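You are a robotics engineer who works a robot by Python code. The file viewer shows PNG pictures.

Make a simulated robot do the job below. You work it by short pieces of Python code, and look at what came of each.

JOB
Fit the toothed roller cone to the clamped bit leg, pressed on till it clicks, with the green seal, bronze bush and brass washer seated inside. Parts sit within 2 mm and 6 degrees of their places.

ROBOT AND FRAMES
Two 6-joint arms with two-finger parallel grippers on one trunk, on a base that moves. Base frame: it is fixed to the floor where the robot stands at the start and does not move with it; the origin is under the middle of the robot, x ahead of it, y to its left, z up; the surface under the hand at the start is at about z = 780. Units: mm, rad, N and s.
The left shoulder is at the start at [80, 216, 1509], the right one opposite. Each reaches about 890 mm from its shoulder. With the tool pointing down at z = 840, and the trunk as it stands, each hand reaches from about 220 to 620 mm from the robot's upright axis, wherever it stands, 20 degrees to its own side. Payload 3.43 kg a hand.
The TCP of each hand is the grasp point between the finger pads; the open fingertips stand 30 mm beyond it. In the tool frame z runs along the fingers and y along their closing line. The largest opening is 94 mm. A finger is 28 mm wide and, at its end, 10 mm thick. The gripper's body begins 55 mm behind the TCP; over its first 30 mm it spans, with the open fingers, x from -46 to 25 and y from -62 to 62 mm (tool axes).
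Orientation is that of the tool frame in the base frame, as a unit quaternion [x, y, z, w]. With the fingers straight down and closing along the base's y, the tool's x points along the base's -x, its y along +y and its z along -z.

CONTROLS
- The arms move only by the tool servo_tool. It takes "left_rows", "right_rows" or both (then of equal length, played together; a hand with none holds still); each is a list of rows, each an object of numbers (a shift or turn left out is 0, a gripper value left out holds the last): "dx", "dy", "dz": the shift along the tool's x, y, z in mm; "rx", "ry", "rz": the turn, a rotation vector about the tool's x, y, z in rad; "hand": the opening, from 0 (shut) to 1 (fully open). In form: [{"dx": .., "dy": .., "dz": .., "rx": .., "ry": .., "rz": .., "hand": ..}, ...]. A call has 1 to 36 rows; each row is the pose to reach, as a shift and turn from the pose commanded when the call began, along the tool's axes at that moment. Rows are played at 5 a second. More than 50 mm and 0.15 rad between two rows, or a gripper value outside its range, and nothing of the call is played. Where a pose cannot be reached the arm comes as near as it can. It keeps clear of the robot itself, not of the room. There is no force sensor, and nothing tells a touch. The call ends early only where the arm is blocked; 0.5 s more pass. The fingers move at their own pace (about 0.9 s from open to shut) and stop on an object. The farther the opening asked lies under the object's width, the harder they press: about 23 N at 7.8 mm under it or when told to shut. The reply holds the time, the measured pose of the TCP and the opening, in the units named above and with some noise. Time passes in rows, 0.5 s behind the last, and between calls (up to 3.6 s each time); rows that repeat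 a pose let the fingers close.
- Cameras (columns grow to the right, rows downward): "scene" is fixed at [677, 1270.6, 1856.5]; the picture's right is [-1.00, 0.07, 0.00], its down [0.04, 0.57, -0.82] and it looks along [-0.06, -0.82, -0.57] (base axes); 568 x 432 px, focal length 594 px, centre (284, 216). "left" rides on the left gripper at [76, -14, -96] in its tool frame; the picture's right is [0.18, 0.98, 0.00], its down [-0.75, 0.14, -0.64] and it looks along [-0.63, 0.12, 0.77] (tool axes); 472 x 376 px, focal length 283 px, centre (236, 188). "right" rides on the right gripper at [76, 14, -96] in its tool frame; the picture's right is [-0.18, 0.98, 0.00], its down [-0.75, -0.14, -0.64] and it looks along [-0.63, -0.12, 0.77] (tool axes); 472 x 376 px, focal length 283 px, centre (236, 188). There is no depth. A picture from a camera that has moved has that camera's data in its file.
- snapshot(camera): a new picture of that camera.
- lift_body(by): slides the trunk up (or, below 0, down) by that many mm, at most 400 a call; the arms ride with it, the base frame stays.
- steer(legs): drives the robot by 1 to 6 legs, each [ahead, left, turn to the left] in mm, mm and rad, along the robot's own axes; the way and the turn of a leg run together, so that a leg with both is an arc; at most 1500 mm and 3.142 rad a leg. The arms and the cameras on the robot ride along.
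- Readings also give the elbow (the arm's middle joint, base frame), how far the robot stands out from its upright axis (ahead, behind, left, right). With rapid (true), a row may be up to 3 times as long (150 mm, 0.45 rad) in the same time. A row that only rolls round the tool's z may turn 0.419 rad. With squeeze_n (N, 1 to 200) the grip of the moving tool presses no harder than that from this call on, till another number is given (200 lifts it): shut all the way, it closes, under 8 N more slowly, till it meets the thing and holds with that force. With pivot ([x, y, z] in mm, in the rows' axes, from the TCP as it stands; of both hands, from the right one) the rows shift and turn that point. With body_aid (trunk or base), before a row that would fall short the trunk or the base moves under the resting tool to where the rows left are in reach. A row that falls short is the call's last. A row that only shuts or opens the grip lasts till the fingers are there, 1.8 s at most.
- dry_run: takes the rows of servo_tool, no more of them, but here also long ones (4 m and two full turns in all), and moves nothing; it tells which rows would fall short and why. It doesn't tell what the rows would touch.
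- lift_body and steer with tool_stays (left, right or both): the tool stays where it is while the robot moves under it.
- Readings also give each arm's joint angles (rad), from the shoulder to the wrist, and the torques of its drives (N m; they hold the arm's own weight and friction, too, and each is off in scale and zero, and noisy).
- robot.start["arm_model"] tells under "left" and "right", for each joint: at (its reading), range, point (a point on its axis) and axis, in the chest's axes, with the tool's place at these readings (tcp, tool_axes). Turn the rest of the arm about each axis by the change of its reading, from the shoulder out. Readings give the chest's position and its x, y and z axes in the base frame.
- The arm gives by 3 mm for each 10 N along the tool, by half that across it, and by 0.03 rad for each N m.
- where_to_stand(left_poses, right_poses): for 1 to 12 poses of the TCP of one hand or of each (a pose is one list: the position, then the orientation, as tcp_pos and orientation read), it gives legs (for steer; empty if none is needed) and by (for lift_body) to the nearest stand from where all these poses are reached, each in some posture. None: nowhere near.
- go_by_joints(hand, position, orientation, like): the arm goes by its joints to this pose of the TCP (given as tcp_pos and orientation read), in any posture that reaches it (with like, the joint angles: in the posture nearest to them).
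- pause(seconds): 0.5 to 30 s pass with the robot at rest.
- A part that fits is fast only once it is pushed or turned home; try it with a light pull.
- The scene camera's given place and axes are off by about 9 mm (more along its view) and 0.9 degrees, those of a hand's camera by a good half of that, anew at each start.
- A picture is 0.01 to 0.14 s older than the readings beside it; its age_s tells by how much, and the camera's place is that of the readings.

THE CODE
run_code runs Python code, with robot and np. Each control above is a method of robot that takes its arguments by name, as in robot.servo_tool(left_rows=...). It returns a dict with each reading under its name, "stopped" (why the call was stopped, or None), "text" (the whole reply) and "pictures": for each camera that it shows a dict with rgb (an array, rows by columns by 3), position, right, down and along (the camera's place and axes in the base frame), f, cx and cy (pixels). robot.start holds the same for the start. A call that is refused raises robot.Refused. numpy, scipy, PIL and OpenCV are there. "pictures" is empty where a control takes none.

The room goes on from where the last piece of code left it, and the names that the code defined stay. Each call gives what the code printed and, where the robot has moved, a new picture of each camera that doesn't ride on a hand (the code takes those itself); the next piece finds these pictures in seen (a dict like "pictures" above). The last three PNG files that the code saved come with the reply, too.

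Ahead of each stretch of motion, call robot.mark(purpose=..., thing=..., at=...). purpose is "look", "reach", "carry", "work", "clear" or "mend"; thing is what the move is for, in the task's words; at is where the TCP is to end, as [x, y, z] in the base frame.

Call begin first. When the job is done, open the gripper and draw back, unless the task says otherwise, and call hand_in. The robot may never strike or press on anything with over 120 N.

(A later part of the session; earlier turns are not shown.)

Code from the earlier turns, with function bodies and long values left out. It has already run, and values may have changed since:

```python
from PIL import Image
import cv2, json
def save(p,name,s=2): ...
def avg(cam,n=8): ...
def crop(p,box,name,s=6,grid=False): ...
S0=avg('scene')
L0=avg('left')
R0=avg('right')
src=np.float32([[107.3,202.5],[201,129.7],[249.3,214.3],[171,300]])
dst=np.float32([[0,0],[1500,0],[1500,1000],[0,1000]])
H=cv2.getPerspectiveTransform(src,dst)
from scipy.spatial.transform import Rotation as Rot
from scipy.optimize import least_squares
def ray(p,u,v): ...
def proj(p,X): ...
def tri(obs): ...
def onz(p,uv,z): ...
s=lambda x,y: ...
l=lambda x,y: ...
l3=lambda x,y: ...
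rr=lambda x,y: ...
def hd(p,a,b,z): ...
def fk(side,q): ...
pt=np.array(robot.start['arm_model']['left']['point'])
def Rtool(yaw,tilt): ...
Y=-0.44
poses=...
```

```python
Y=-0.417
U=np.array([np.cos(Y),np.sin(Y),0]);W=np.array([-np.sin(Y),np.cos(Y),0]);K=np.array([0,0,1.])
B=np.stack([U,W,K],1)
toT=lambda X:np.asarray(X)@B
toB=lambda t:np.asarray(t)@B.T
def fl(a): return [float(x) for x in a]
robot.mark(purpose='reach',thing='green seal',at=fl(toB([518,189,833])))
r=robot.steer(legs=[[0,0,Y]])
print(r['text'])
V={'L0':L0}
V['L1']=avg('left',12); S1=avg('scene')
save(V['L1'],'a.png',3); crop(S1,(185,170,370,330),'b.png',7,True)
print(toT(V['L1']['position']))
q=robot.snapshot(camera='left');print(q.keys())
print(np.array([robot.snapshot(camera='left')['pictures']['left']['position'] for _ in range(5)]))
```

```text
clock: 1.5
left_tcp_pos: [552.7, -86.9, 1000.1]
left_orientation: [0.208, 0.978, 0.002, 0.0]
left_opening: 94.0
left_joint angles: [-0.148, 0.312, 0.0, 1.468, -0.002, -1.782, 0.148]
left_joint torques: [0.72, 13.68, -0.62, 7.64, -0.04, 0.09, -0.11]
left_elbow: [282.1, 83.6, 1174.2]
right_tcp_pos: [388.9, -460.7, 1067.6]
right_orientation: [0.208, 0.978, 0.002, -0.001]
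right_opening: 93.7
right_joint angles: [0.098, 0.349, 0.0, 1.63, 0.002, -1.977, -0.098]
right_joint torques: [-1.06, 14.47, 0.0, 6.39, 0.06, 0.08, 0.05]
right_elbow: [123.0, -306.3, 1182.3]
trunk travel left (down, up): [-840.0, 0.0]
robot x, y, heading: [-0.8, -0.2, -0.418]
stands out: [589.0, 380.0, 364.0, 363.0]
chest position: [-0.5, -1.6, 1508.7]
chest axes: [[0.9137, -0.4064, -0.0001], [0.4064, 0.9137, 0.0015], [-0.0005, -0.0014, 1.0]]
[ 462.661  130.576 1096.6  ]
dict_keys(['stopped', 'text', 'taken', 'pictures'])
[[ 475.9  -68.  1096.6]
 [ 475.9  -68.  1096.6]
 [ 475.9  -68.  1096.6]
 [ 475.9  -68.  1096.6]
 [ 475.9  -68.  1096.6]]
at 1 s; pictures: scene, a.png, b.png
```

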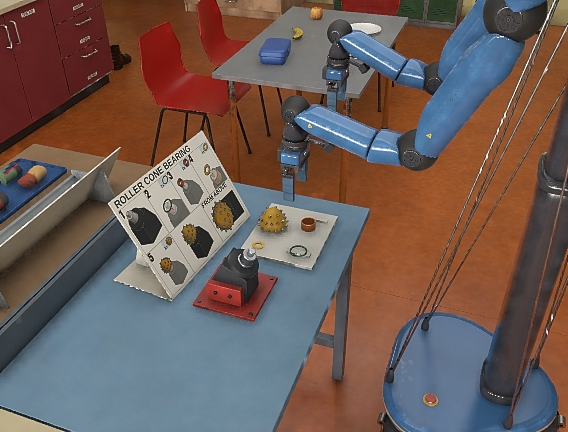

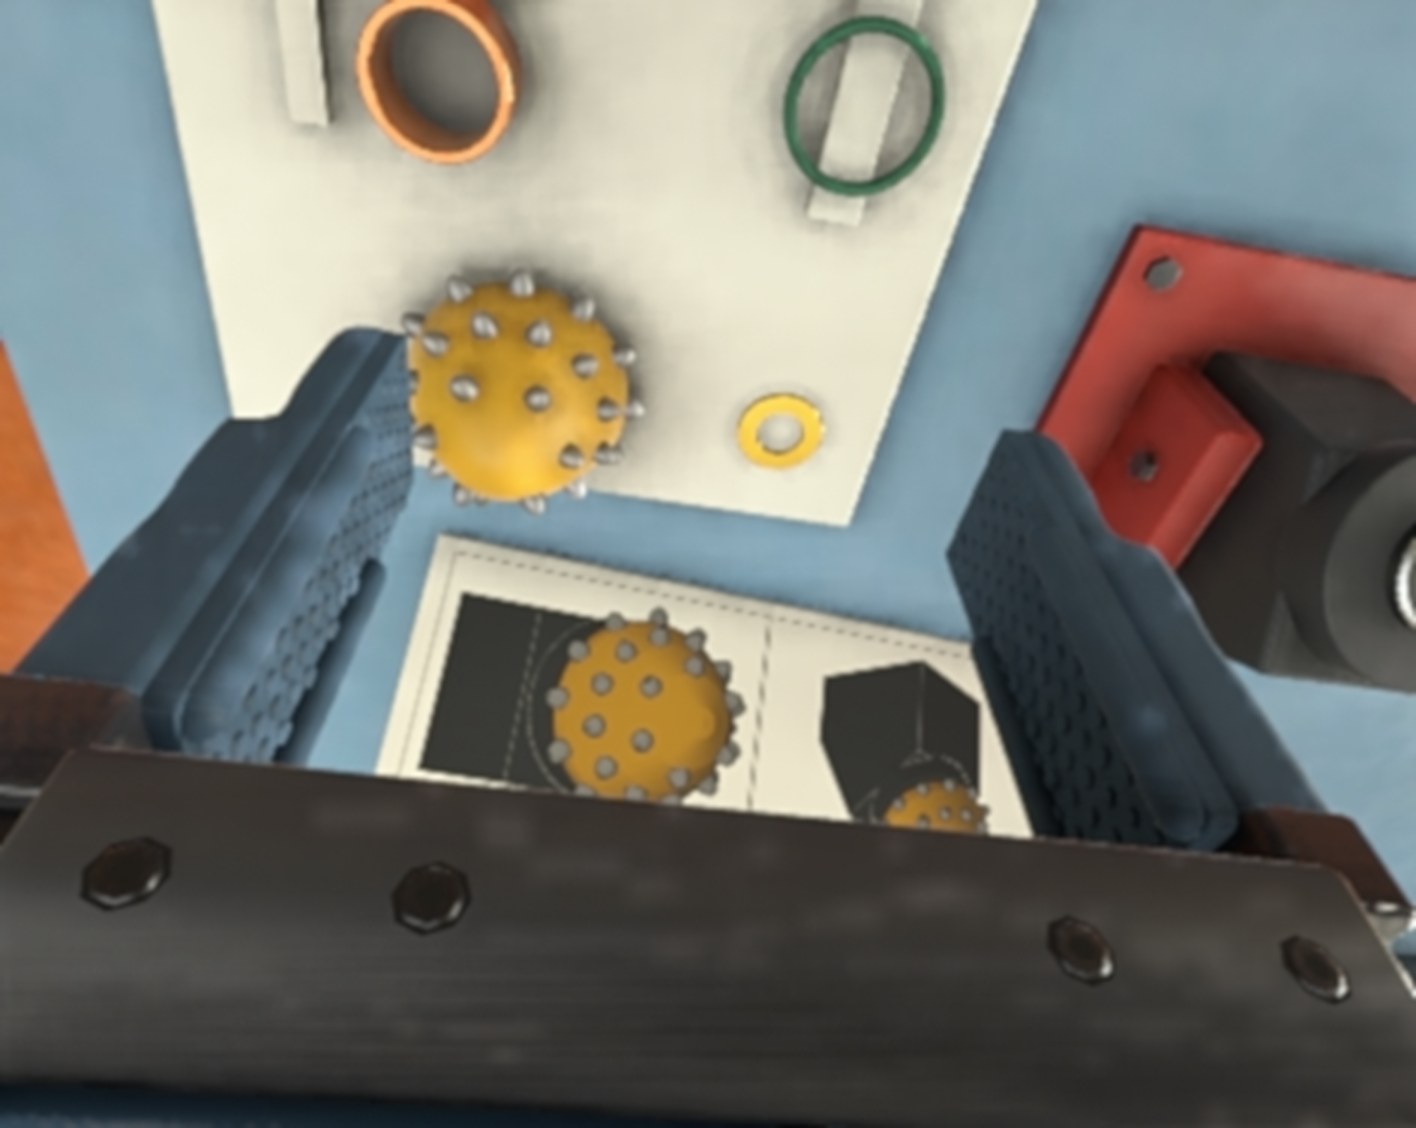

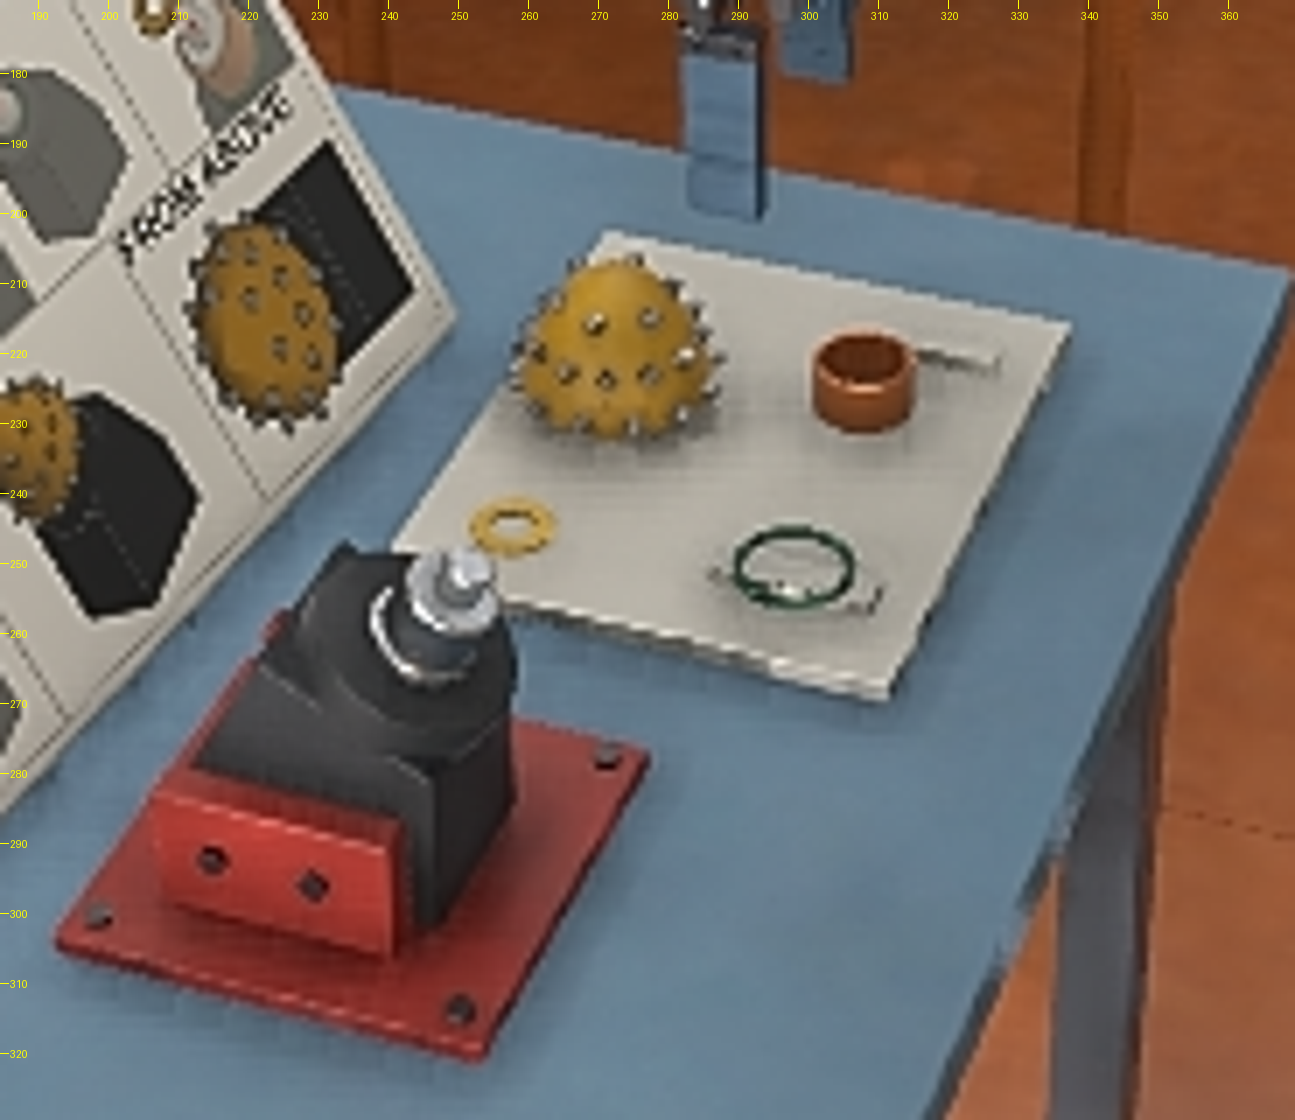

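```python
L1=V['L1']
for n,o in dict(bolt1=[(L1,l3(1163,272)),(L0,l(305,200))],pc=[(L1,l3(1139,228)),(L0,l(280,103))],
  washer=[(L1,l3(781,431)),(L0,l3(69,380))],seal=[(L1,l3(864,106)),(L0,l3(108,87))],
  trayc2=[(L1,l3(850,526)),(L0,l3(163,503))],rail=[(L1,l3(857,226)),(L0,(252/6,403/6))]).items():
    X,e=tri(o);print(n,toT(X),e)
crop(L1,(80,0,230,180),'a.png',7,True)
crop(L1,(230,0,410,180),'b.png',7,True)
```

```text
bolt1 [547.932 313.181 799.315] [array([0.5, 2.4]), array([ 0. , -2.3])]
pc [537.064 301.37  791.167] [array([0.4, 2.3]), array([ 0. , -2.2])]
washer [635.05  194.012 800.103] [array([0.4, 1.6]), array([-0. , -1.8])]
seal [514.278 190.287 808.842] [array([0.6, 2.8]), array([-0.5, -3. ])]
trayc2 [678.577 236.305 797.477] [array([0.4, 1.5]), array([ 0.1, -1.6])]
rail [550.356 199.695 803.389] [array([0.5, 1.9]), array([-0.2, -2.1])]
at 1 s; pictures: a.png, b.png
```

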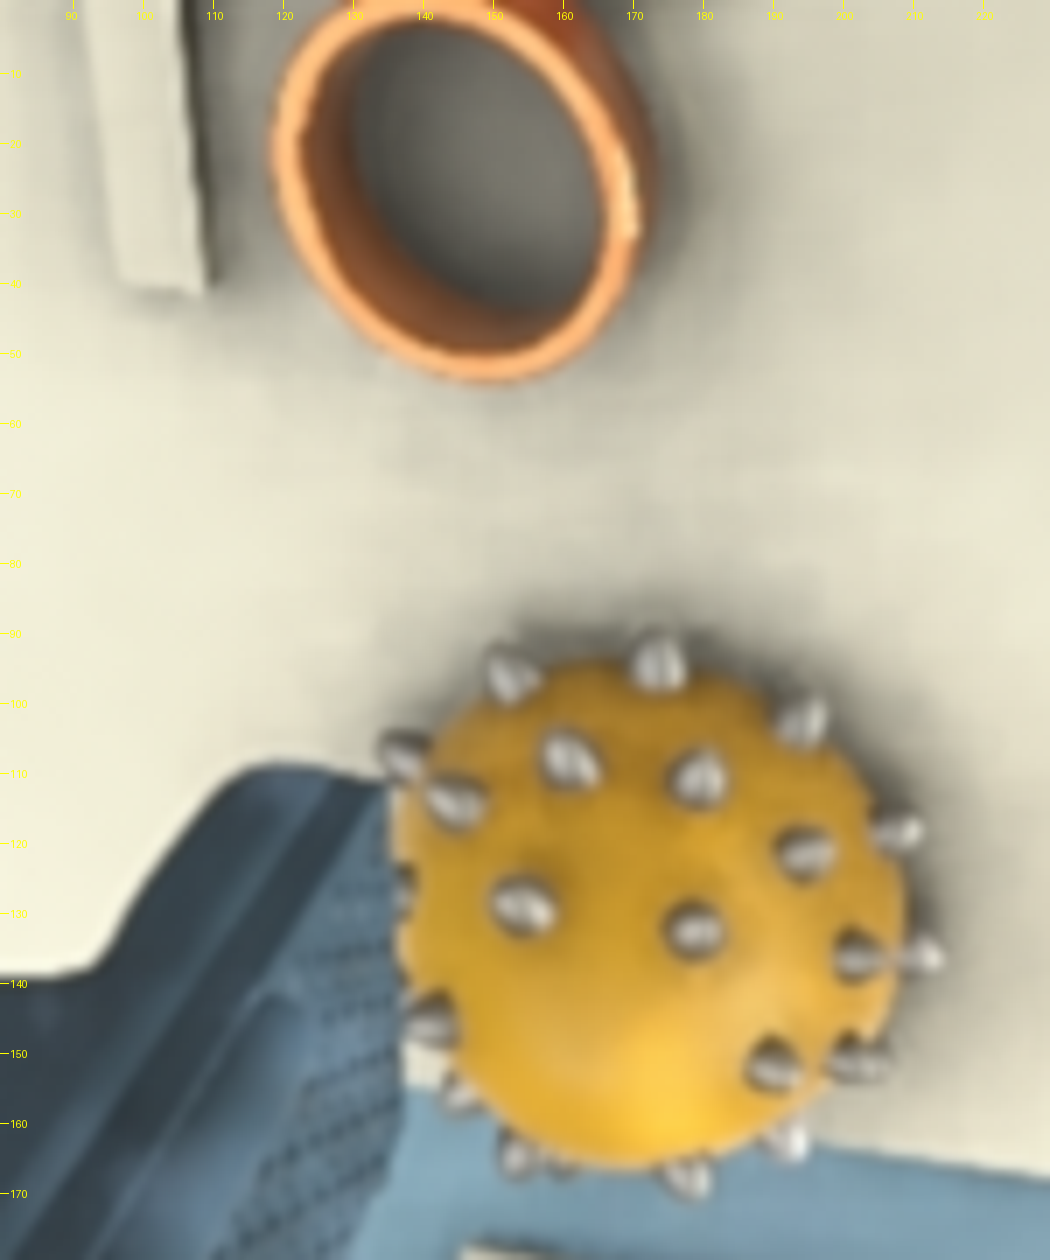

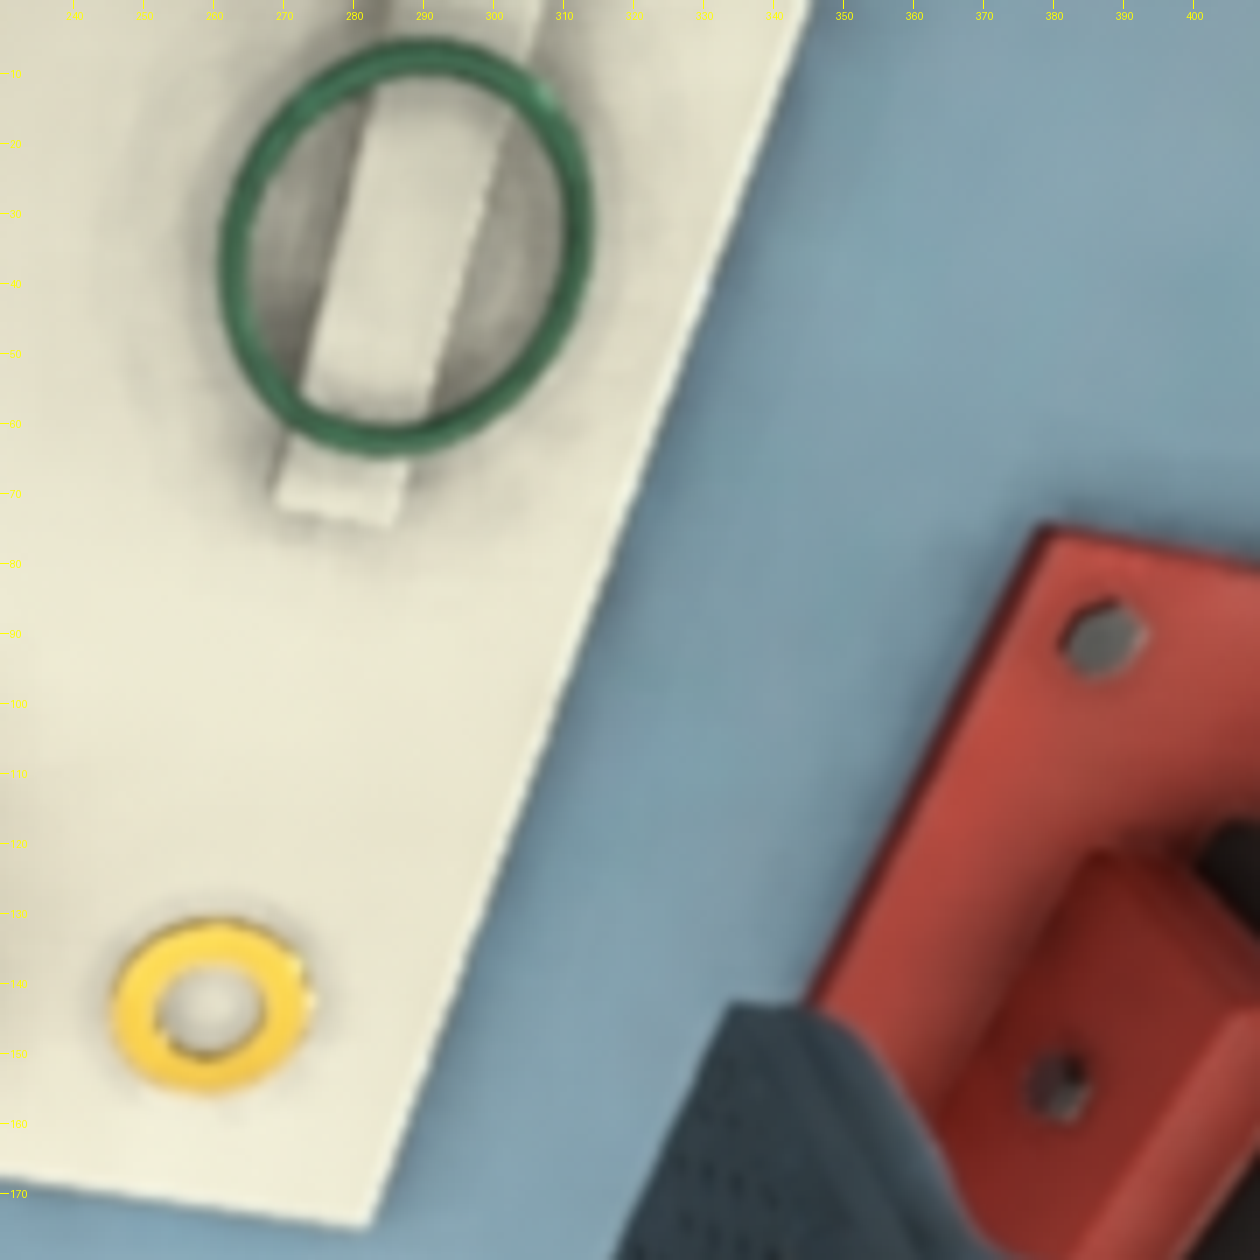

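```python
RD={}
def note_r(name,r,cam='left',n=12):
    p=avg(cam,n); p['tcp']=np.array(r[cam+'_tcp_pos']); p['quat']=np.array(r[cam+'_orientation']); p['open']=r[cam+'_opening']; V[name]=p; RD[name]=r
    return p
for nm,rd in (('L0',robot.start),('L1',r)):
    V[nm]['tcp']=np.array(rd['left_tcp_pos']);V[nm]['quat']=np.array(rd['left_orientation']);V[nm]['open']=rd['left_opening'];RD[nm]=rd
robot.mark(purpose='reach',thing='green seal',at=fl(toB([514,190,833])))
r=robot.lift_body(by=-120)
print(r['text'])
p=note_r('L2',r); save(p,'a.png',3)
print(r['left_tcp_pos'],r['left_orientation'],p['right'],p['down'],p['along'])
print(repr(p['along'].tolist()))
```

```text
clock: 3.5
left_tcp_pos: [553.6, -85.0, 881.4]
left_orientation: [0.208, 0.978, 0.0, 0.0]
left_opening: 94.0
left_joint angles: [-0.147, 0.312, 0.0, 1.471, 0.0, -1.784, 0.147]
left_joint torques: [-0.24, 13.86, -0.39, 7.06, 0.01, 0.14, -0.04]
left_elbow: [284.8, 85.3, 1056.1]
right_tcp_pos: [390.2, -458.8, 946.5]
right_orientation: [0.208, 0.978, 0.0, 0.0]
right_opening: 93.7
right_joint angles: [0.098, 0.351, 0.0, 1.628, 0.0, -1.979, -0.098]
right_joint torques: [-0.49, 13.73, -0.04, 5.74, 0.02, 0.15, 0.01]
right_elbow: [122.7, -309.7, 1058.8]
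trunk travel left (down, up): [-720.0, 120.0]
robot x, y, heading: [-0.8, -0.2, -0.418]
stands out: [589.0, 380.0, 364.0, 363.0]
chest position: [-0.3, 0.4, 1388.7]
chest axes: [[0.9137, -0.4063, -0.0002], [0.4063, 0.9137, 0.0], [0.0001, -0.0001, 1.0]]
[553.6, -85.0, 881.4] [0.208, 0.978, 0.0, 0.0] [0.232 0.973 0.   ] [ 0.746 -0.178  0.642] [ 0.625 -0.149 -0.766]
[0.6248000000000001, -0.14870000000000003, -0.7664]
at 4 s; pictures: scene, a.png
```

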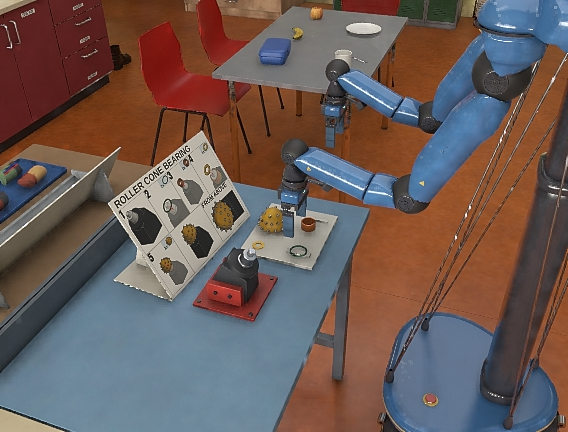

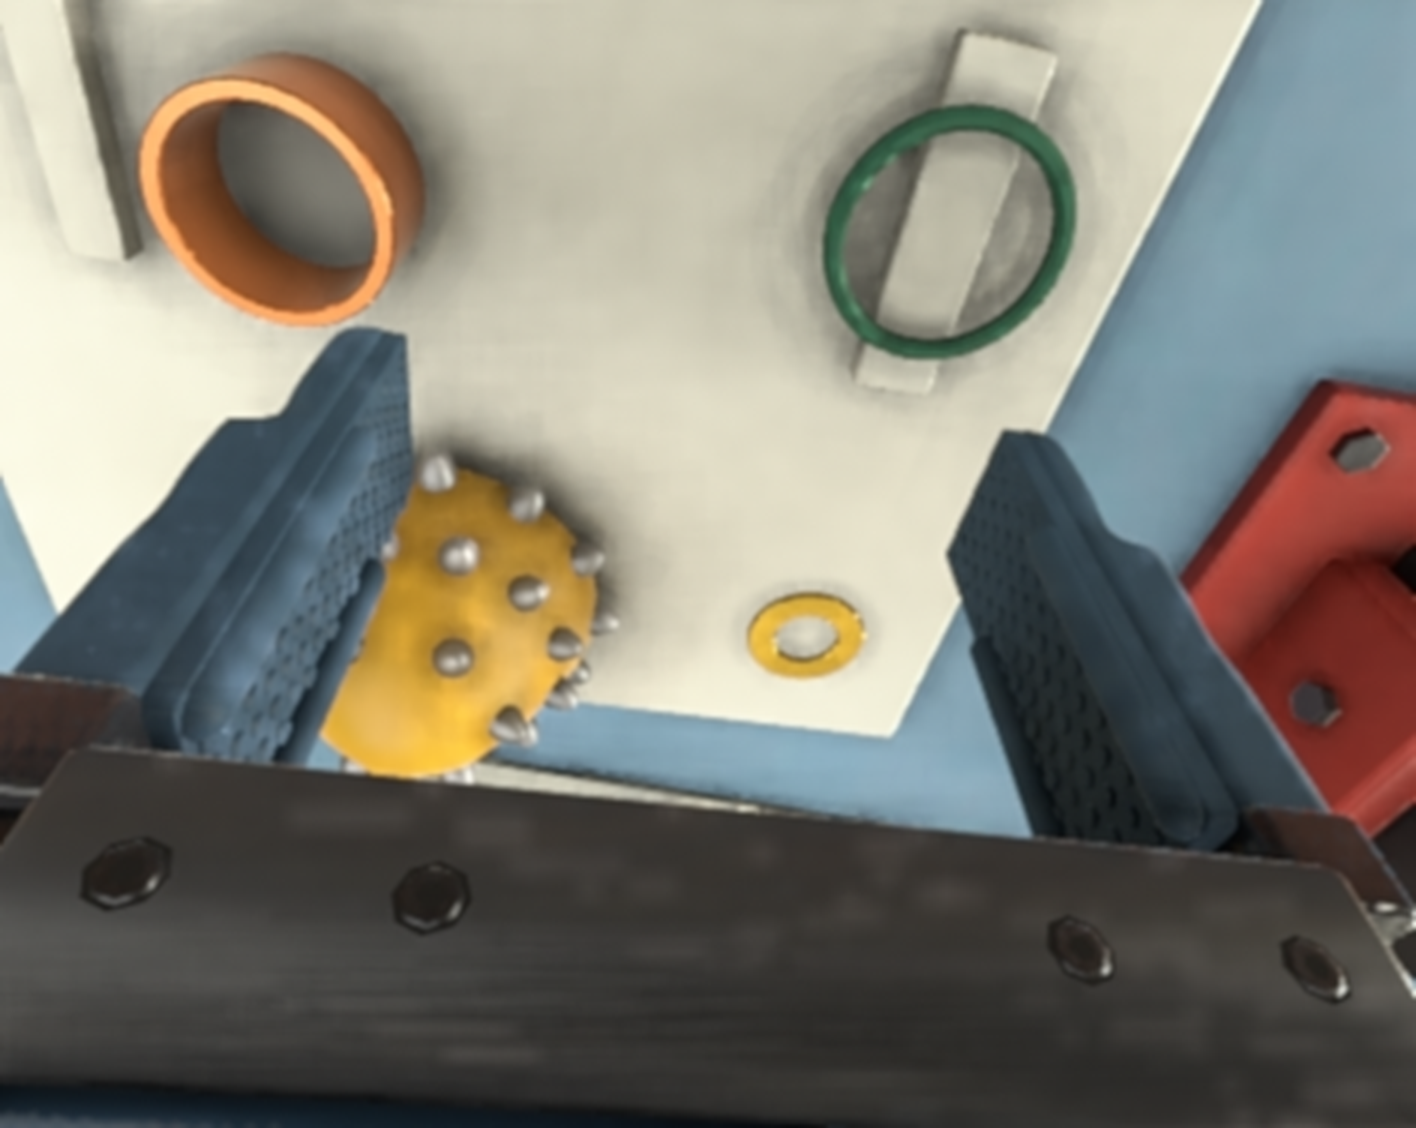

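```python
def camR(p): 
    M=np.stack([p['right'],p['down'],p['along']],1);u,_,vt=np.linalg.svd(M);return u@vt
Rs=[];ps=[]
for n in ['L0','L1','L2']:
    p=V[n];Rt=Rot.from_quat(p['quat']).as_matrix()
    Rs.append(Rt.T@camR(p));ps.append(Rt.T@(p['position']-p['tcp']))
    print(ps[-1],Rot.from_matrix(Rs[-1]).as_rotvec())
Rm0=Rot.from_matrix(Rs).mean().as_matrix();pm0=np.mean(ps,0);print(Rm0,pm0)
ct=dict(position=pm0,right=Rm0[:,0],down=Rm0[:,1],along=Rm0[:,2],f=283.1,cx=236,cy=188)
for X in [(14,-47,30),(-14,-47,30),(14,47,30),(-14,47,30)]: print(X,proj(ct,X)*3)
crop(V['L2'],(90,95,170,205),'a.png',10,True)
crop(V['L2'],(300,130,390,230),'b.png',10,True)
```

```text
[ 75.7   -15.792 -95.969] [-0.582 -0.48   1.327]
[ 77.925 -13.612 -96.489] [-0.58  -0.483  1.326]
[ 77.763 -14.172 -96.   ] [-0.581 -0.482  1.325]
[[ 0.184 -0.753 -0.631]
 [ 0.983  0.14   0.119]
 [-0.001 -0.642  0.766]] [ 77.129 -14.525 -96.153]
(14, -47, 30) [428.702 320.579]
(-14, -47, 30) [432.467 468.36 ]
(14, 47, 30) [995.932 417.348]
(-14, 47, 30) [937.359 544.328]
at 4 s; pictures: a.png, b.png
```

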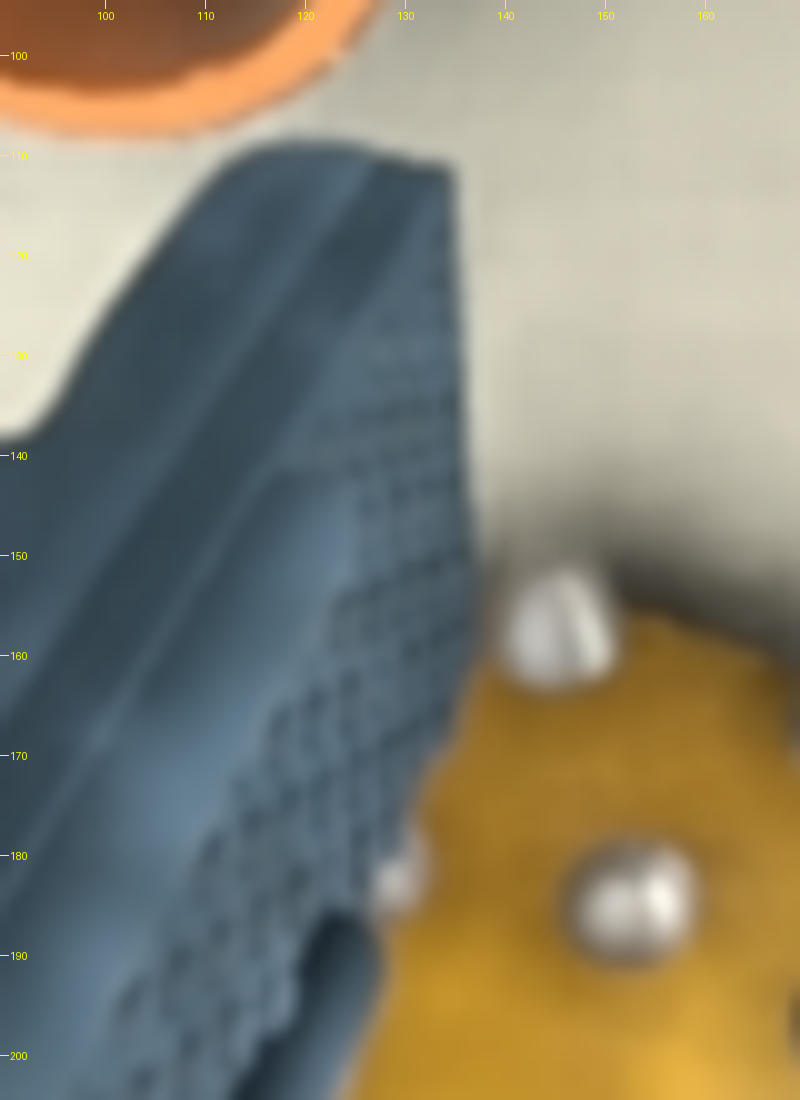

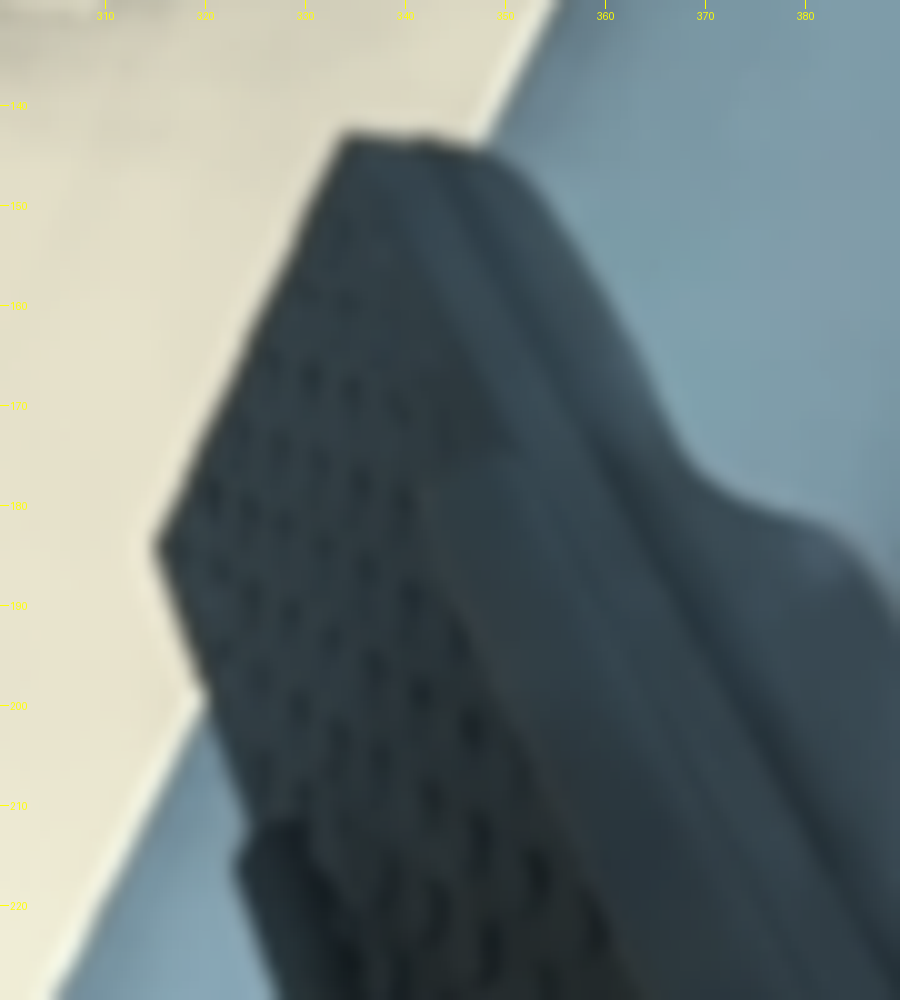

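```python
p=avg('left',16)
for q in (V['L2'],p): print(q['position'],q['right'].tolist(),q['down'].tolist(),q['along'].tolist())
g=lambda q:cv2.cvtColor(q['rgb'],cv2.COLOR_RGB2GRAY).astype(np.float32)
print(cv2.phaseCorrelate(g(V['L2'])[:105,30:420],g(p)[:105,30:420]))
a=robot.snapshot(camera='left');b=robot.snapshot(camera='left')
print(np.std(a['pictures']['left']['rgb'].astype(float)-b['pictures']['left']['rgb']),a['pictures']['left']['age_s'],b['pictures']['left']['age_s'],a['taken'])
V['L2b']=p
pr=robot.snapshot(camera='right')['pictures']['right'];print(pr['position'],Rot.from_quat(r['right_orientation']).as_matrix().T@(pr['position']-r['right_tcp_pos']))
```

```text
[476.8 -66.3 977.4] [0.2317, 0.9727999999999999, 0.00010000000000000003] [0.7455999999999999, -0.1777, 0.6422999999999999] [0.6248000000000001, -0.14870000000000003, -0.7664]
[476.8 -66.3 977.4] [0.2317, 0.9727999999999998, 0.00010000000000000003] [0.7455999999999998, -0.17770000000000005, 0.6423] [0.6248000000000002, -0.1487, -0.7664000000000002]
((-0.006249025049129386, -0.007880607675446072), 1.0023923430619417)
3.5854632048873962 0.029 0.029 
[ 326.2 -414.8 1044.1] [ 76.367  14.147 -97.6  ]
at 4 s; pictures: none, as the robot has not moved
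```

```python
from scipy.ndimage import map_coordinates, gaussian_filter
pmN=np.array([76,-14.3,-96.])
# parameter store: name -> [value, prior mean, prior sigma]
PAR={}
def par(n,v,sig=None):
    v=np.atleast_1d(np.array(v,float)); PAR[n]=[v.copy(),v.copy(),None if sig is None else np.ones_like(v)*sig]
val=lambda: {k:v[0] for k,v in PAR.items()}
par('mR',[0,0,0],0.008);par('mp',[0,0,0],4.);par('fs',0,0.004);par('k1',0,0.003)
def addview(n):
    p=V[n];Rt=camR(p)@Rm0.T; t=p['position']-Rt@pmN
    if 'tcp' in p: t=(t+p['tcp'])/2
    p['Rt']=B.T@Rt;p['t']=toT(t);p['img']=p['rgb'].astype(float)
    par('vp_'+n,[0,0,0],0.7);par('vr_'+n,[0,0,0],0.0012)
def rv(v): return Rot.from_rotvec(v).as_matrix()
def tool(n,q):
    if n=='tool': return np.eye(3),np.zeros(3)
    return rv(q['vr_'+n])@V[n]['Rt'],V[n]['t']+q['vp_'+n]
def cam(n,q):
    Rt,t=tool(n,q);return Rt@rv(q['mR'])@Rm0,t+Rt@(pmN+q['mp']),283.1*(1+q['fs'][0]),q['k1'][0]
def pj(c,X):
    Z=(np.asarray(X,float)-c[1])@c[0];xy=Z[...,:2]/Z[...,2:]
    return np.array([236,188])+c[2]*xy*(1+c[3]*(xy**2).sum(-1,keepdims=True))
def unp(c,uv):
    xy=(np.array(uv,float)-[236,188])/c[2];xy=xy/(1+c[3]*(xy@xy));d=c[0]@np.array([*xy,1]);return c[1],d/np.linalg.norm(d)
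def basis(a):
    a=a/np.linalg.norm(a);e2=np.array([0,1.,0])-a*a[1];e2/=np.linalg.norm(e2);return np.cross(e2,a),e2,a
def circ(c0,a,R,th):
    e1,e2,a=basis(np.array(a,float));n=np.outer(np.cos(th),e1)+np.outer(np.sin(th),e2);return c0+R*n,n
def torus_sil(c,c0,a,R,r,th,sg):
    X,n=circ(c0,a,R,th);t=np.cross(a,n);m=np.cross(t,X-c[1]);m/=np.linalg.norm(m,axis=1)[:,None];m*=np.sign((m*n).sum(1))[:,None];return X+sg*r*m
def cyl_sil(c,top,a,R,h,th,sg):
    X,n=circ(top,a,R,th);vis=sg*((c[1]-X)*n).sum(1)>0
    return X-np.outer(vis*h,a)
CUR=[] # curves
PTS=[] # (view, fn(q)->X, uv, sigma)
CH=dict(grey=[1/3,1/3,1/3],red=[1,0,0],blue=[0,0,1],rb=[1,0,-1],gr=[-1,1,0],rg=[1,-1,0],green=[0,1,0])
def curve(view,name,fn,ts,ch,pol,sig=0.4,mask=None,thr=6):
    CUR[:]=[c for c in CUR if (c['view'],c['name'])!=(view,name)]
    CUR.append(dict(view=view,name=name,fn=fn,ts=np.array(ts,float),ch=ch,pol=pol,sig=sig,mask=mask,thr=thr))
def gripmask(op,q=None):
    m=np.zeros((376,472),np.uint8);c=cam('tool',q or val())
    cv2.fillPoly(m,[np.int32([[0,245],[472,288],[472,376],[0,376]])],1)
    for sg in (-1,1):
        for z0,z1,th,xw in ((-5,31,11,14.5),(-55,2,19,15)):
            P3=np.array([[x,sg*(op/2-.3+y),z] for x in (-xw,xw) for y in (0,th) for z in (z0,z1)])
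            cv2.fillConvexPoly(m,cv2.convexHull(np.int32(np.round(pj(c,P3)))),1)
    return cv2.dilate(m,np.ones((5,5),np.uint8))
def extract(cu,rng=2.5):
    q=val();n=cu['view'];c=cam(n,q);ts=cu['ts']
    P0=pj(c,cu['fn'](q,c,ts));P1=pj(c,cu['fn'](q,c,ts+1e-4));T=P1-P0;T/=np.linalg.norm(T,axis=1)[:,None]+1e-12
    N=np.stack([T[:,1],-T[:,0]],1)
    I=V[n]['img']@np.array(CH[cu['ch']]);ss=np.arange(-rng-1,rng+1.01,.1)
    G=P0[:,None]+ss[None,:,None]*N[:,None]
    pr=np.mean([map_coordinates(I,[G[...,1]-.5+k*T[:,1:],G[...,0]-.5+k*T[:,:1]],order=3,mode='nearest') for k in (-.7,0,.7)],0)
    d=(pr[:,10:]-pr[:,:-10]);sd=ss[5:-5]
    d=np.abs(d) if cu['pol']==0 else d*cu['pol']
    i=d.argmax(1);ok=(i>3)&(i<len(sd)-4)&(d.max(1)>cu['thr'])
    E=P0+sd[i][:,None]*N
    ok&=(E[:,0]>3)&(E[:,0]<469)&(E[:,1]>3)&(E[:,1]<373)
    if 'gm' not in V[n]: V[n]['gm']=gripmask(V[n]['open'])
    ok&=V[n]['gm'][np.clip(E[:,1].astype(int),0,375),np.clip(E[:,0].astype(int),0,471)]==0
    if cu['mask'] is not None: ok&=cu['mask'](q,c,ts,E)
    cu['E'],cu['N'],cu['tt']=E[ok],N[ok],ts[ok]
def cres(cu,q,c): return ((pj(c,cu['fn'](q,c,cu['tt']))-cu['E'])*cu['N']).sum(1)
EXTRA=[]
def solve(keys=None,curves=None,pts=None,show=True):
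    keys=list(PAR) if keys is None else keys;curves=CUR if curves is None else curves;pts=PTS if pts is None else pts
    q0=val();idx=np.cumsum([0]+[len(q0[k]) for k in keys]);views=set([c['view'] for c in curves]+[p[0] for p in pts])
    sc=np.concatenate([np.ones(len(q0[k]))*(PAR[k][2] if PAR[k][2] is not None else 1) for k in keys])
    def mk(x):
        q=dict(q0);q.update({k:x[idx[i]:idx[i+1]] for i,k in enumerate(keys)});return q
    def f(x):
        q=mk(x);C={n:cam(n,q) for n in views};o=[]
        for cu in curves:
            if len(cu['tt']):
                e=cres(cu,q,C[cu['view']])/0.35;o.append(np.sign(e)*np.sqrt(np.log1p(e**2))*0.35/cu['sig']*min(1,np.sqrt(12/len(e))))
        for n,fn,uv,sg in pts: o.append((pj(C[n],fn(q))-uv)/sg)
        for k in keys:
            if PAR[k][2] is not None:o.append((q[k]-PAR[k][1])/PAR[k][2])
        for e in EXTRA:o.append(np.atleast_1d(e(q)))
        return np.concatenate(o)
    x0=np.concatenate([q0[k] for k in keys]);s=least_squares(f,x0,x_scale=sc,max_nfev=25)
    cov=np.linalg.pinv(s.jac.T@s.jac);sd=np.sqrt(np.diag(cov))
    for i,k in enumerate(keys):
        PAR[k][0]=s.x[idx[i]:idx[i+1]].copy()
        if show and (show is True or any(k.startswith(z) for z in show)):
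            m=1000 if k in('mR','fs','k1') or k.startswith('vr_') else 1
            print(k,np.round(PAR[k][0]*m,3),'+-',np.round(sd[idx[i]:idx[i+1]]*m,3))
    return s
def overlay(n,box,name,s=5,extra=None):
    from PIL import ImageDraw
    im=crop(V[n],box,name,s,True);d=ImageDraw.Draw(im);q=val();c=cam(n,q);tf=lambda P:(P-box[:2])*s
    for cu in CUR:
        if cu['view']!=n: continue
        for x,y in tf(pj(c,cu['fn'](q,c,cu['ts']))): d.ellipse([x-1,y-1,x+1,y+1],fill=(255,0,0))
        if 'E' in cu:
            for x,y in tf(cu['E']): d.ellipse([x-1,y-1,x+1,y+1],fill=(0,255,255))
    for v,fn,uv,sg in PTS:
        if v==n:
            x,y=tf(pj(c,fn(q)));d.ellipse([x-2,y-2,x+2,y+2],fill=(255,0,0));x,y=tf(np.array(uv));d.ellipse([x-2,y-2,x+2,y+2],fill=(0,255,255))
    if extra is not None:
        for x,y in tf(pj(c,extra)): d.ellipse([x-1,y-1,x+1,y+1],fill=(255,0,255))
    im.save(name)
for n in ['L0','L1','L2']: addview(n)
def point(name,init,obs,sig=.5):
    if name not in PAR: par(name,init)
    for v,uv in obs.items(): PTS.append((v,lambda q,name=name:q[name],np.array(uv,float),sig))
b7=lambda x,y:(230+x/7,y/7); a7=lambda x,y:(80+x/7,y/7)
point('bolt1',[548,313,799],dict(L0=l(305,202),L1=b7(1106,641),L2=l3(1363,452)))
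point('trayc',[678,236,797],dict(L0=(322/6,1008/6),L1=b7(372,1229),L2=l3(893,738)),.7)
point('railc',[550,199,803],dict(L0=(250/6,403/6),L1=b7(393,528),L2=l3(929,394)),.8)
point('sealc',[514,190,808],dict(L0=l3(108,87),L1=b7(406,247),L2=l3(950,231)),2)
point('washc',[635,194,800],dict(L0=(140/6,761/6),L1=b7(212,1007),L2=l3(807,635)),.6)
point('bushc',[520,70,820],dict(L1=a7(455,185),L2=l3(272,203)),2)
par('pad',[13.5,47,30],[1,1.,.3])
for sx,sy,uv in [(1,-1,(135.4,111.0)),(-1,-1,(137.6,159)),(1,1,(334.1,142.6)),(-1,1,(315.1,184.5))]:
    PTS.append(('tool',lambda q,sx=sx,sy=sy:q['pad']*[sx,sy,1],np.array(uv),.5 if (sx,sy)!=(-1,-1) else 1.2))
s_=solve();print(s_.cost)
```

```text
mR [-6.594  7.838  6.425] +- [4.264 5.509 3.464]
mp [-0.686  0.608  4.455] +- [1.405 0.823 2.056]
fs [0.332] +- [3.829]
k1 [0.205] +- [2.94]
vp_L0 [-0.247 -0.061 -0.183] +- [0.63  0.668 0.669]
vr_L0 [-0.008  0.238 -0.033] +- [1.187 1.168 1.176]
vp_L1 [-0.046  0.05   0.078] +- [0.566 0.564 0.64 ]
vr_L1 [ 0.09   0.03  -0.093] +- [1.157 1.166 1.164]
vp_L2 [0.293 0.012 0.105] +- [0.607 0.598 0.626]
vr_L2 [ 0.025 -0.108 -0.042] +- [1.184 1.19  1.169]
bolt1 [547.599 315.479 793.054] +- [1.886 1.418 2.891]
trayc [678.381 236.469 789.602] +- [2.814 1.534 3.284]
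railc [548.647 201.299 797.249] +- [1.935 1.077 3.217]
sealc [512.264 191.933 800.938] +- [1.942 1.246 3.975]
washc [634.614 194.909 791.263] +- [2.517 1.225 3.252]
bushc [525.579  64.638 811.34 ] +- [3.49  3.592 9.637]
pad [13.402 47.762 29.975] +- [0.278 0.77  0.299]
3.1856344776903907
at 4 s; pictures: none, as the robot has not moved
```

```python
q=val()
TH=np.linspace(0,2*np.pi,48,endpoint=False)
par('seal',q['sealc']);par('sealR',[22.5,1.8]);par('wash',q['washc']);par('washR',[16,8.5]);par('washT',2.2,1.)
par('bush',q['bushc']);par('bushR',[20,16.8,20])
PTS[:]=[p for p in PTS if not (p[1].__defaults__ and p[1].__defaults__[0] in('sealc','washc','bushc'))]
for k in('sealc','washc','bushc'):PAR.pop(k)
def seal_curves(v,cen=lambda q:q['seal'],ax=lambda q:K,**kw):
    curve(v,'seal_o',lambda q,c,t:torus_sil(c,cen(q),ax(q),*q['sealR'],t,1),TH,'gr',1,**kw) if False else None
    curve(v,'seal_o',lambda q,c,t:torus_sil(c,cen(q),ax(q),*q['sealR'],t,1),TH,'red',-1,**kw)
    curve(v,'seal_i',lambda q,c,t:torus_sil(c,cen(q),ax(q),*q['sealR'],t,-1),TH,'red',1,**kw)
def wash_curves(v,cen=lambda q:q['wash'],ax=lambda q:K,ch='blue',pol=1,**kw):
    curve(v,'wash_o',lambda q,c,t:cyl_sil(c,cen(q),ax(q),q['washR'][0],q['washT'][0],t,1),TH,ch,-pol,**kw)
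    curve(v,'wash_i',lambda q,c,t:cyl_sil(c,cen(q),ax(q),q['washR'][1],q['washT'][0],t,-1),TH,ch,pol,**kw)
def facing(cen,ax,R,sg,lim=0.08):
    def m(q,c,t,E):
        X,n=circ(cen(q),ax(q),R(q),t);d=c[1]-X;return sg*(d*n).sum(1)/np.linalg.norm(d,axis=1)>lim
    return m
def bush_curves(v,cen=lambda q:q['bush'],ax=lambda q:K,sil=True):
    if sil:
        curve(v,'bush_so',lambda q,c,t:cyl_sil(c,cen(q),ax(q),q['bushR'][0],q['bushR'][2],t,1),TH,'rb',1)
        curve(v,'bush_si',lambda q,c,t:cyl_sil(c,cen(q),ax(q),q['bushR'][1],q['bushR'][2],t,-1),TH,'rb',-1)
    curve(v,'bush_to',lambda q,c,t:circ(cen(q),ax(q),q['bushR'][0],t)[0],TH,'green',1,mask=facing(cen,ax,lambda q:q['bushR'][0],1))
    curve(v,'bush_ti',lambda q,c,t:circ(cen(q),ax(q),q['bushR'][1],t)[0],TH,'green',-1,mask=facing(cen,ax,lambda q:q['bushR'][1],-1))
for v in ['L0','L1','L2']:
    seal_curves(v);wash_curves(v)
for v in ['L1','L2']: bush_curves(v)
for rng in (3,2.5,1.5):
    for cu in CUR: extract(cu,rng)
    s_=solve(show=rng==1.5)
for cu in CUR: print(cu['view'],cu['name'],len(cu['tt']),np.round(np.std(cres(cu,val(),cam(cu['view'],val()))),2))
overlay('L2',(30,0,170,120),'a.png',8);overlay('L2',(240,20,380,240),'b.png',6)
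```

```text
mR [-7.326  5.524  6.702] +- [2.576 3.628 2.681]
mp [-0.184  0.495  4.302] +- [1.297 0.537 2.008]
fs [-0.017] +- [3.484]
k1 [-0.476] +- [2.297]
vp_L0 [-0.276 -0.268 -0.099] +- [0.59  0.649 0.636]
vr_L0 [-0.188  0.162 -0.245] +- [1.17  1.134 1.144]
vp_L1 [-0.039  0.09   0.283] +- [0.506 0.506 0.565]
vr_L1 [ 0.181 -0.152  0.382] +- [1.144 1.133 1.002]
vp_L2 [ 0.315  0.178 -0.184] +- [0.528 0.524 0.578]
vr_L2 [ 0.197  0.014 -0.388] +- [1.154 1.119 1.036]
bolt1 [547.508 315.375 793.789] +- [1.688 1.081 2.791]
trayc [678.117 236.357 790.62 ] +- [2.454 1.041 3.056]
railc [548.408 201.232 798.102] +- [1.692 0.77  2.878]
pad [13.474 47.91  29.976] +- [0.274 0.759 0.299]
seal [514.117 192.306 800.934] +- [1.48  0.63  2.643]
sealR [22.882  2.141] +- [0.118 0.04 ]
wash [635.399 194.73  792.245] +- [1.904 0.76  2.728]
washR [17.372  9.329] +- [0.166 0.164]
washT [1.485] +- [0.418]
bush [526.531  65.121 813.852] +- [1.52  0.793 2.726]
bushR [21.529 18.526 23.66 ] +- [0.161 0.142 0.326]
L0 seal_o 40 0.17
L0 seal_i 47 0.15
L0 wash_o 48 0.11
L0 wash_i 48 0.08
L1 seal_o 48 0.26
L1 seal_i 48 0.27
L1 wash_o 48 0.35
L1 wash_i 48 0.47
L2 seal_o 48 0.17
L2 seal_i 44 0.5
L2 wash_o 47 0.17
L2 wash_i 48 0.34
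L1 bush_so 36 0.4
L1 bush_si 42 0.38
L1 bush_to 12 0.41
L1 bush_ti 23 0.26
L2 bush_so 45 0.23
L2 bush_si 44 0.36
L2 bush_to 18 0.55
L2 bush_ti 24 0.3
at 4 s; pictures: a.png, b.png
```

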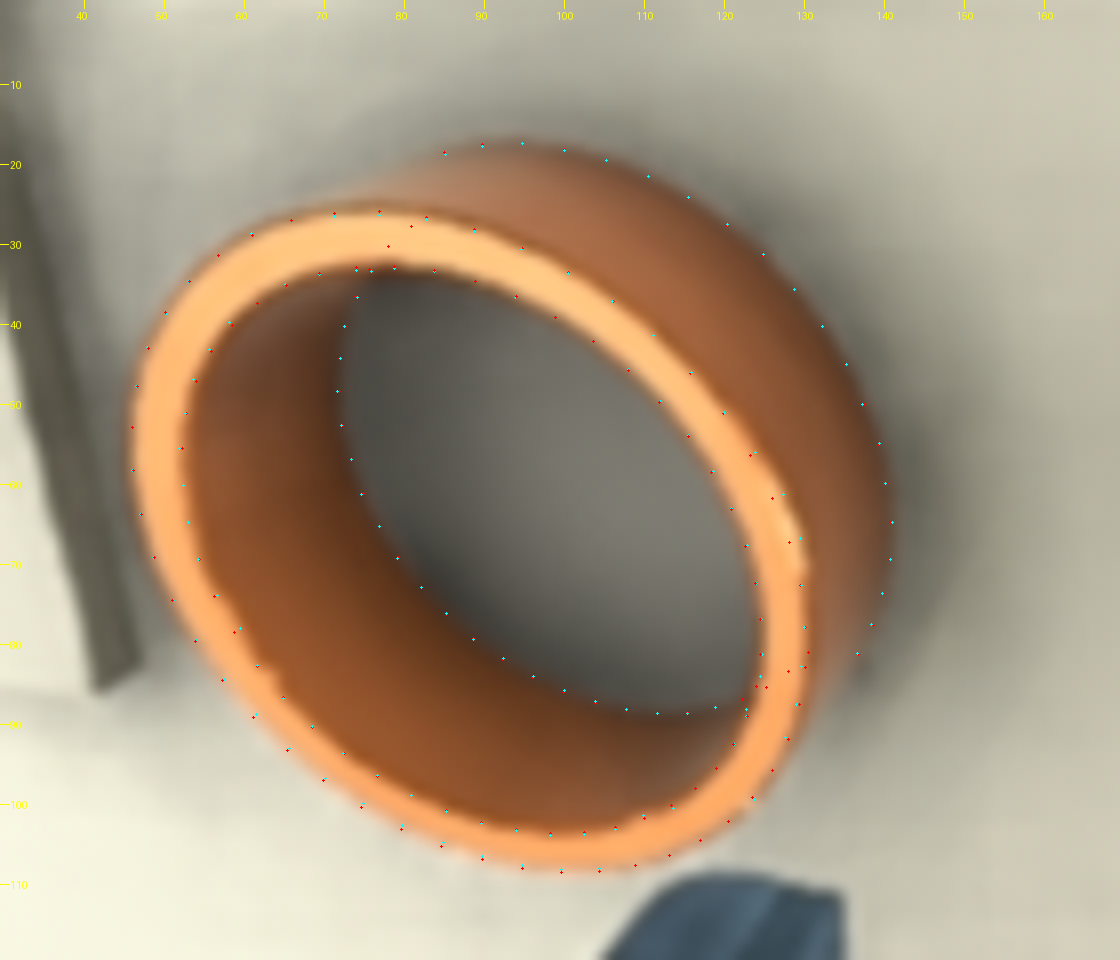

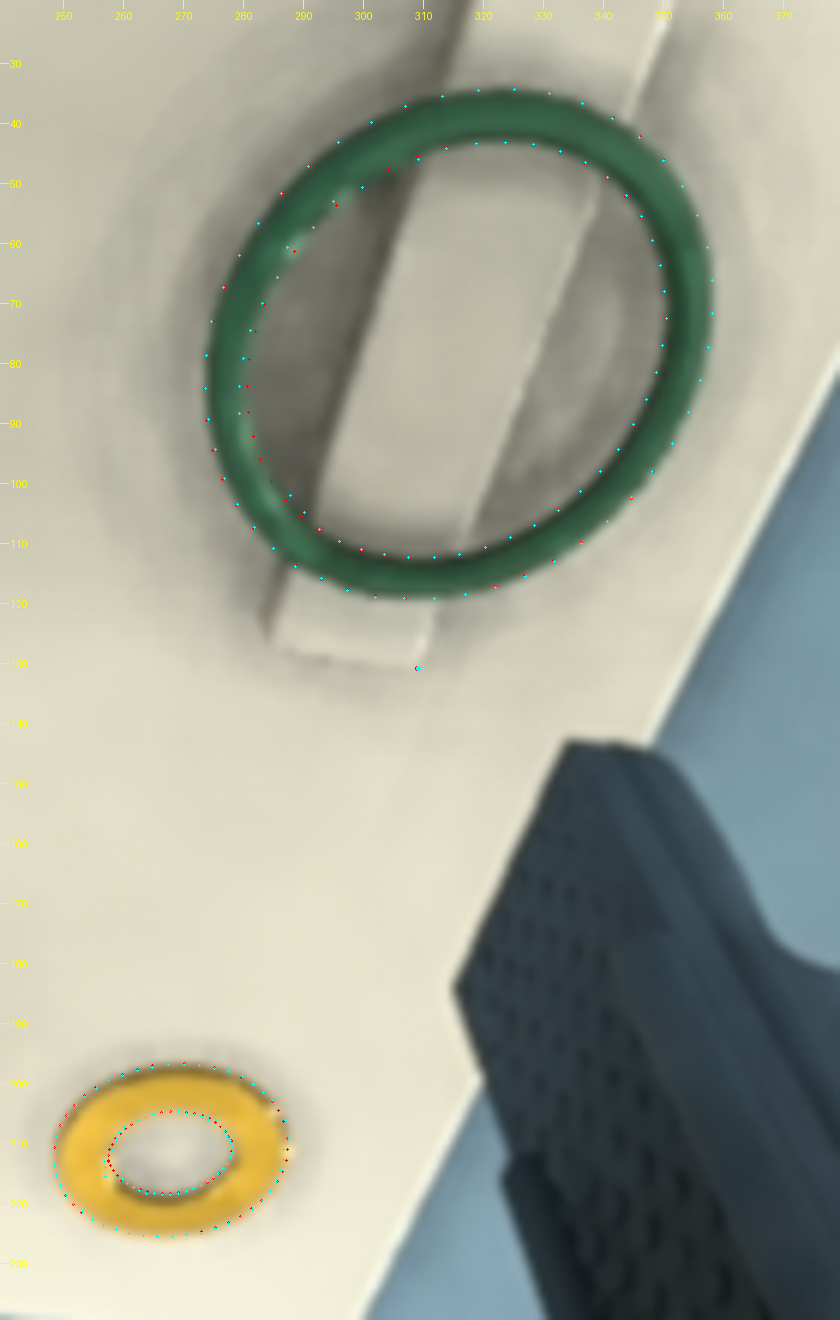

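```python
from scipy.spatial.transform import Slerp
from scipy.interpolate import CubicSpline, PchipInterpolator
def RT(tilt=0,yaw=0,roll=0): return (Rtool(yaw,tilt)*Rot.from_rotvec([0,0,roll])).as_matrix()
CMD=dict(p=np.array([540.0,146.8,880.3]),R=rv([0,0,-0.001])@RT(),h=1.0)
print(tool('L2',val())[1])
def mkrows(ps,Rs,hs):
    rows=[]
    for p,R,h in zip(ps,Rs,hs):
        d=CMD['R'].T@(p-CMD['p']);w=Rot.from_matrix(CMD['R'].T@R).as_rotvec()
        rows.append(dict(dx=float(d[0]),dy=float(d[1]),dz=float(d[2]),rx=float(w[0]),ry=float(w[1]),rz=float(w[2]),hand=float(np.clip(h,0,1))))
    return rows
def path(wps,R=None,op=None,n=None,v=28,rspan=(0,1),hspan=(0,1),hold=0):
    P=np.array([CMD['p']]+[np.array(w,float) for w in wps]);R=CMD['R'] if R is None else R;h=CMD['h'] if op is None else op/94
    d=np.r_[0,np.cumsum(np.linalg.norm(np.diff(P,axis=0),axis=1)+1e-6)]
    sp=PchipInterpolator(d/d[-1],P,axis=0);w=Rot.from_matrix(CMD['R'].T@R).as_rotvec()
    if n is None: n=int(max(2,np.ceil(d[-1]/v)+1,np.ceil(np.linalg.norm(w)/(rspan[1]-rspan[0])/0.075)))
    t=np.arange(1,n+1)/n;s=0.35*t+0.65*(0.5-0.5*np.cos(np.pi*t))
    fr=lambda a:np.clip((s-a[0])/(a[1]-a[0]),0,1)
    ps=list(sp(s));Rs=[CMD['R']@rv(w*k) for k in fr(rspan)];hs=list(CMD['h']+(h-CMD['h'])*fr(hspan))
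    return ps+[ps[-1]]*hold,Rs+[Rs[-1]]*hold,hs+[hs[-1]]*hold
LOG=[]
def play(pth,**kw):
    ps,Rs,hs=pth;r=robot.servo_tool(left_rows=mkrows(ps,Rs,hs),**kw)
    CMD.update(p=np.array(ps[-1]),R=Rs[-1],h=hs[-1]);rep(r);return r
def rep(r):
    m=toT(r['left_tcp_pos']);Rm=B.T@Rot.from_quat(r['left_orientation']).as_matrix()
    print('t',r['clock'],'stopped',r['stopped'],'cmd',CMD['p'],'meas',m,'err(tool)',CMD['R'].T@(m-CMD['p']),'rot err',Rot.from_matrix(CMD['R'].T@Rm).as_rotvec(),'open',r['left_opening'],'chest z',r['chest position'][2])
    print('   q',r['left_joint angles'],'tau',r['left_joint torques']);LOG.append((dict(CMD),r))
def dry(pth): 
    print(robot.dry_run(left_rows=mkrows(*pth))['text'])
def view(n,r):
    note_r(n,r);addview(n);V[n]['cmd']=dict(CMD)
q=val()
tg=np.array([q['seal'][0],q['seal'][1],845.])
robot.mark(purpose='reach',thing='green seal',at=fl(toB([tg[0],tg[1],829.5])))
r=play(path([tg],R=RT(),op=62,n=5))
view('L3',r);save(V['L3'],'a.png',3)
```

```text
[540.02  146.727 881.213]
t 5.0 stopped None cmd [514.117 192.306 845.   ] meas [513.402 192.318 842.7  ] err(tool) [0.715 0.012 2.3  ] rot err [0.002 0.002 0.002] open 61.9 chest z 1388.6
   q [-0.051, 0.218, 0.0, 1.487, 0.002, -1.707, 0.051] tau [0.42, 12.48, -0.35, 7.48, -0.04, 0.04, -0.08]
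at 5 s; pictures: scene, a.png
```

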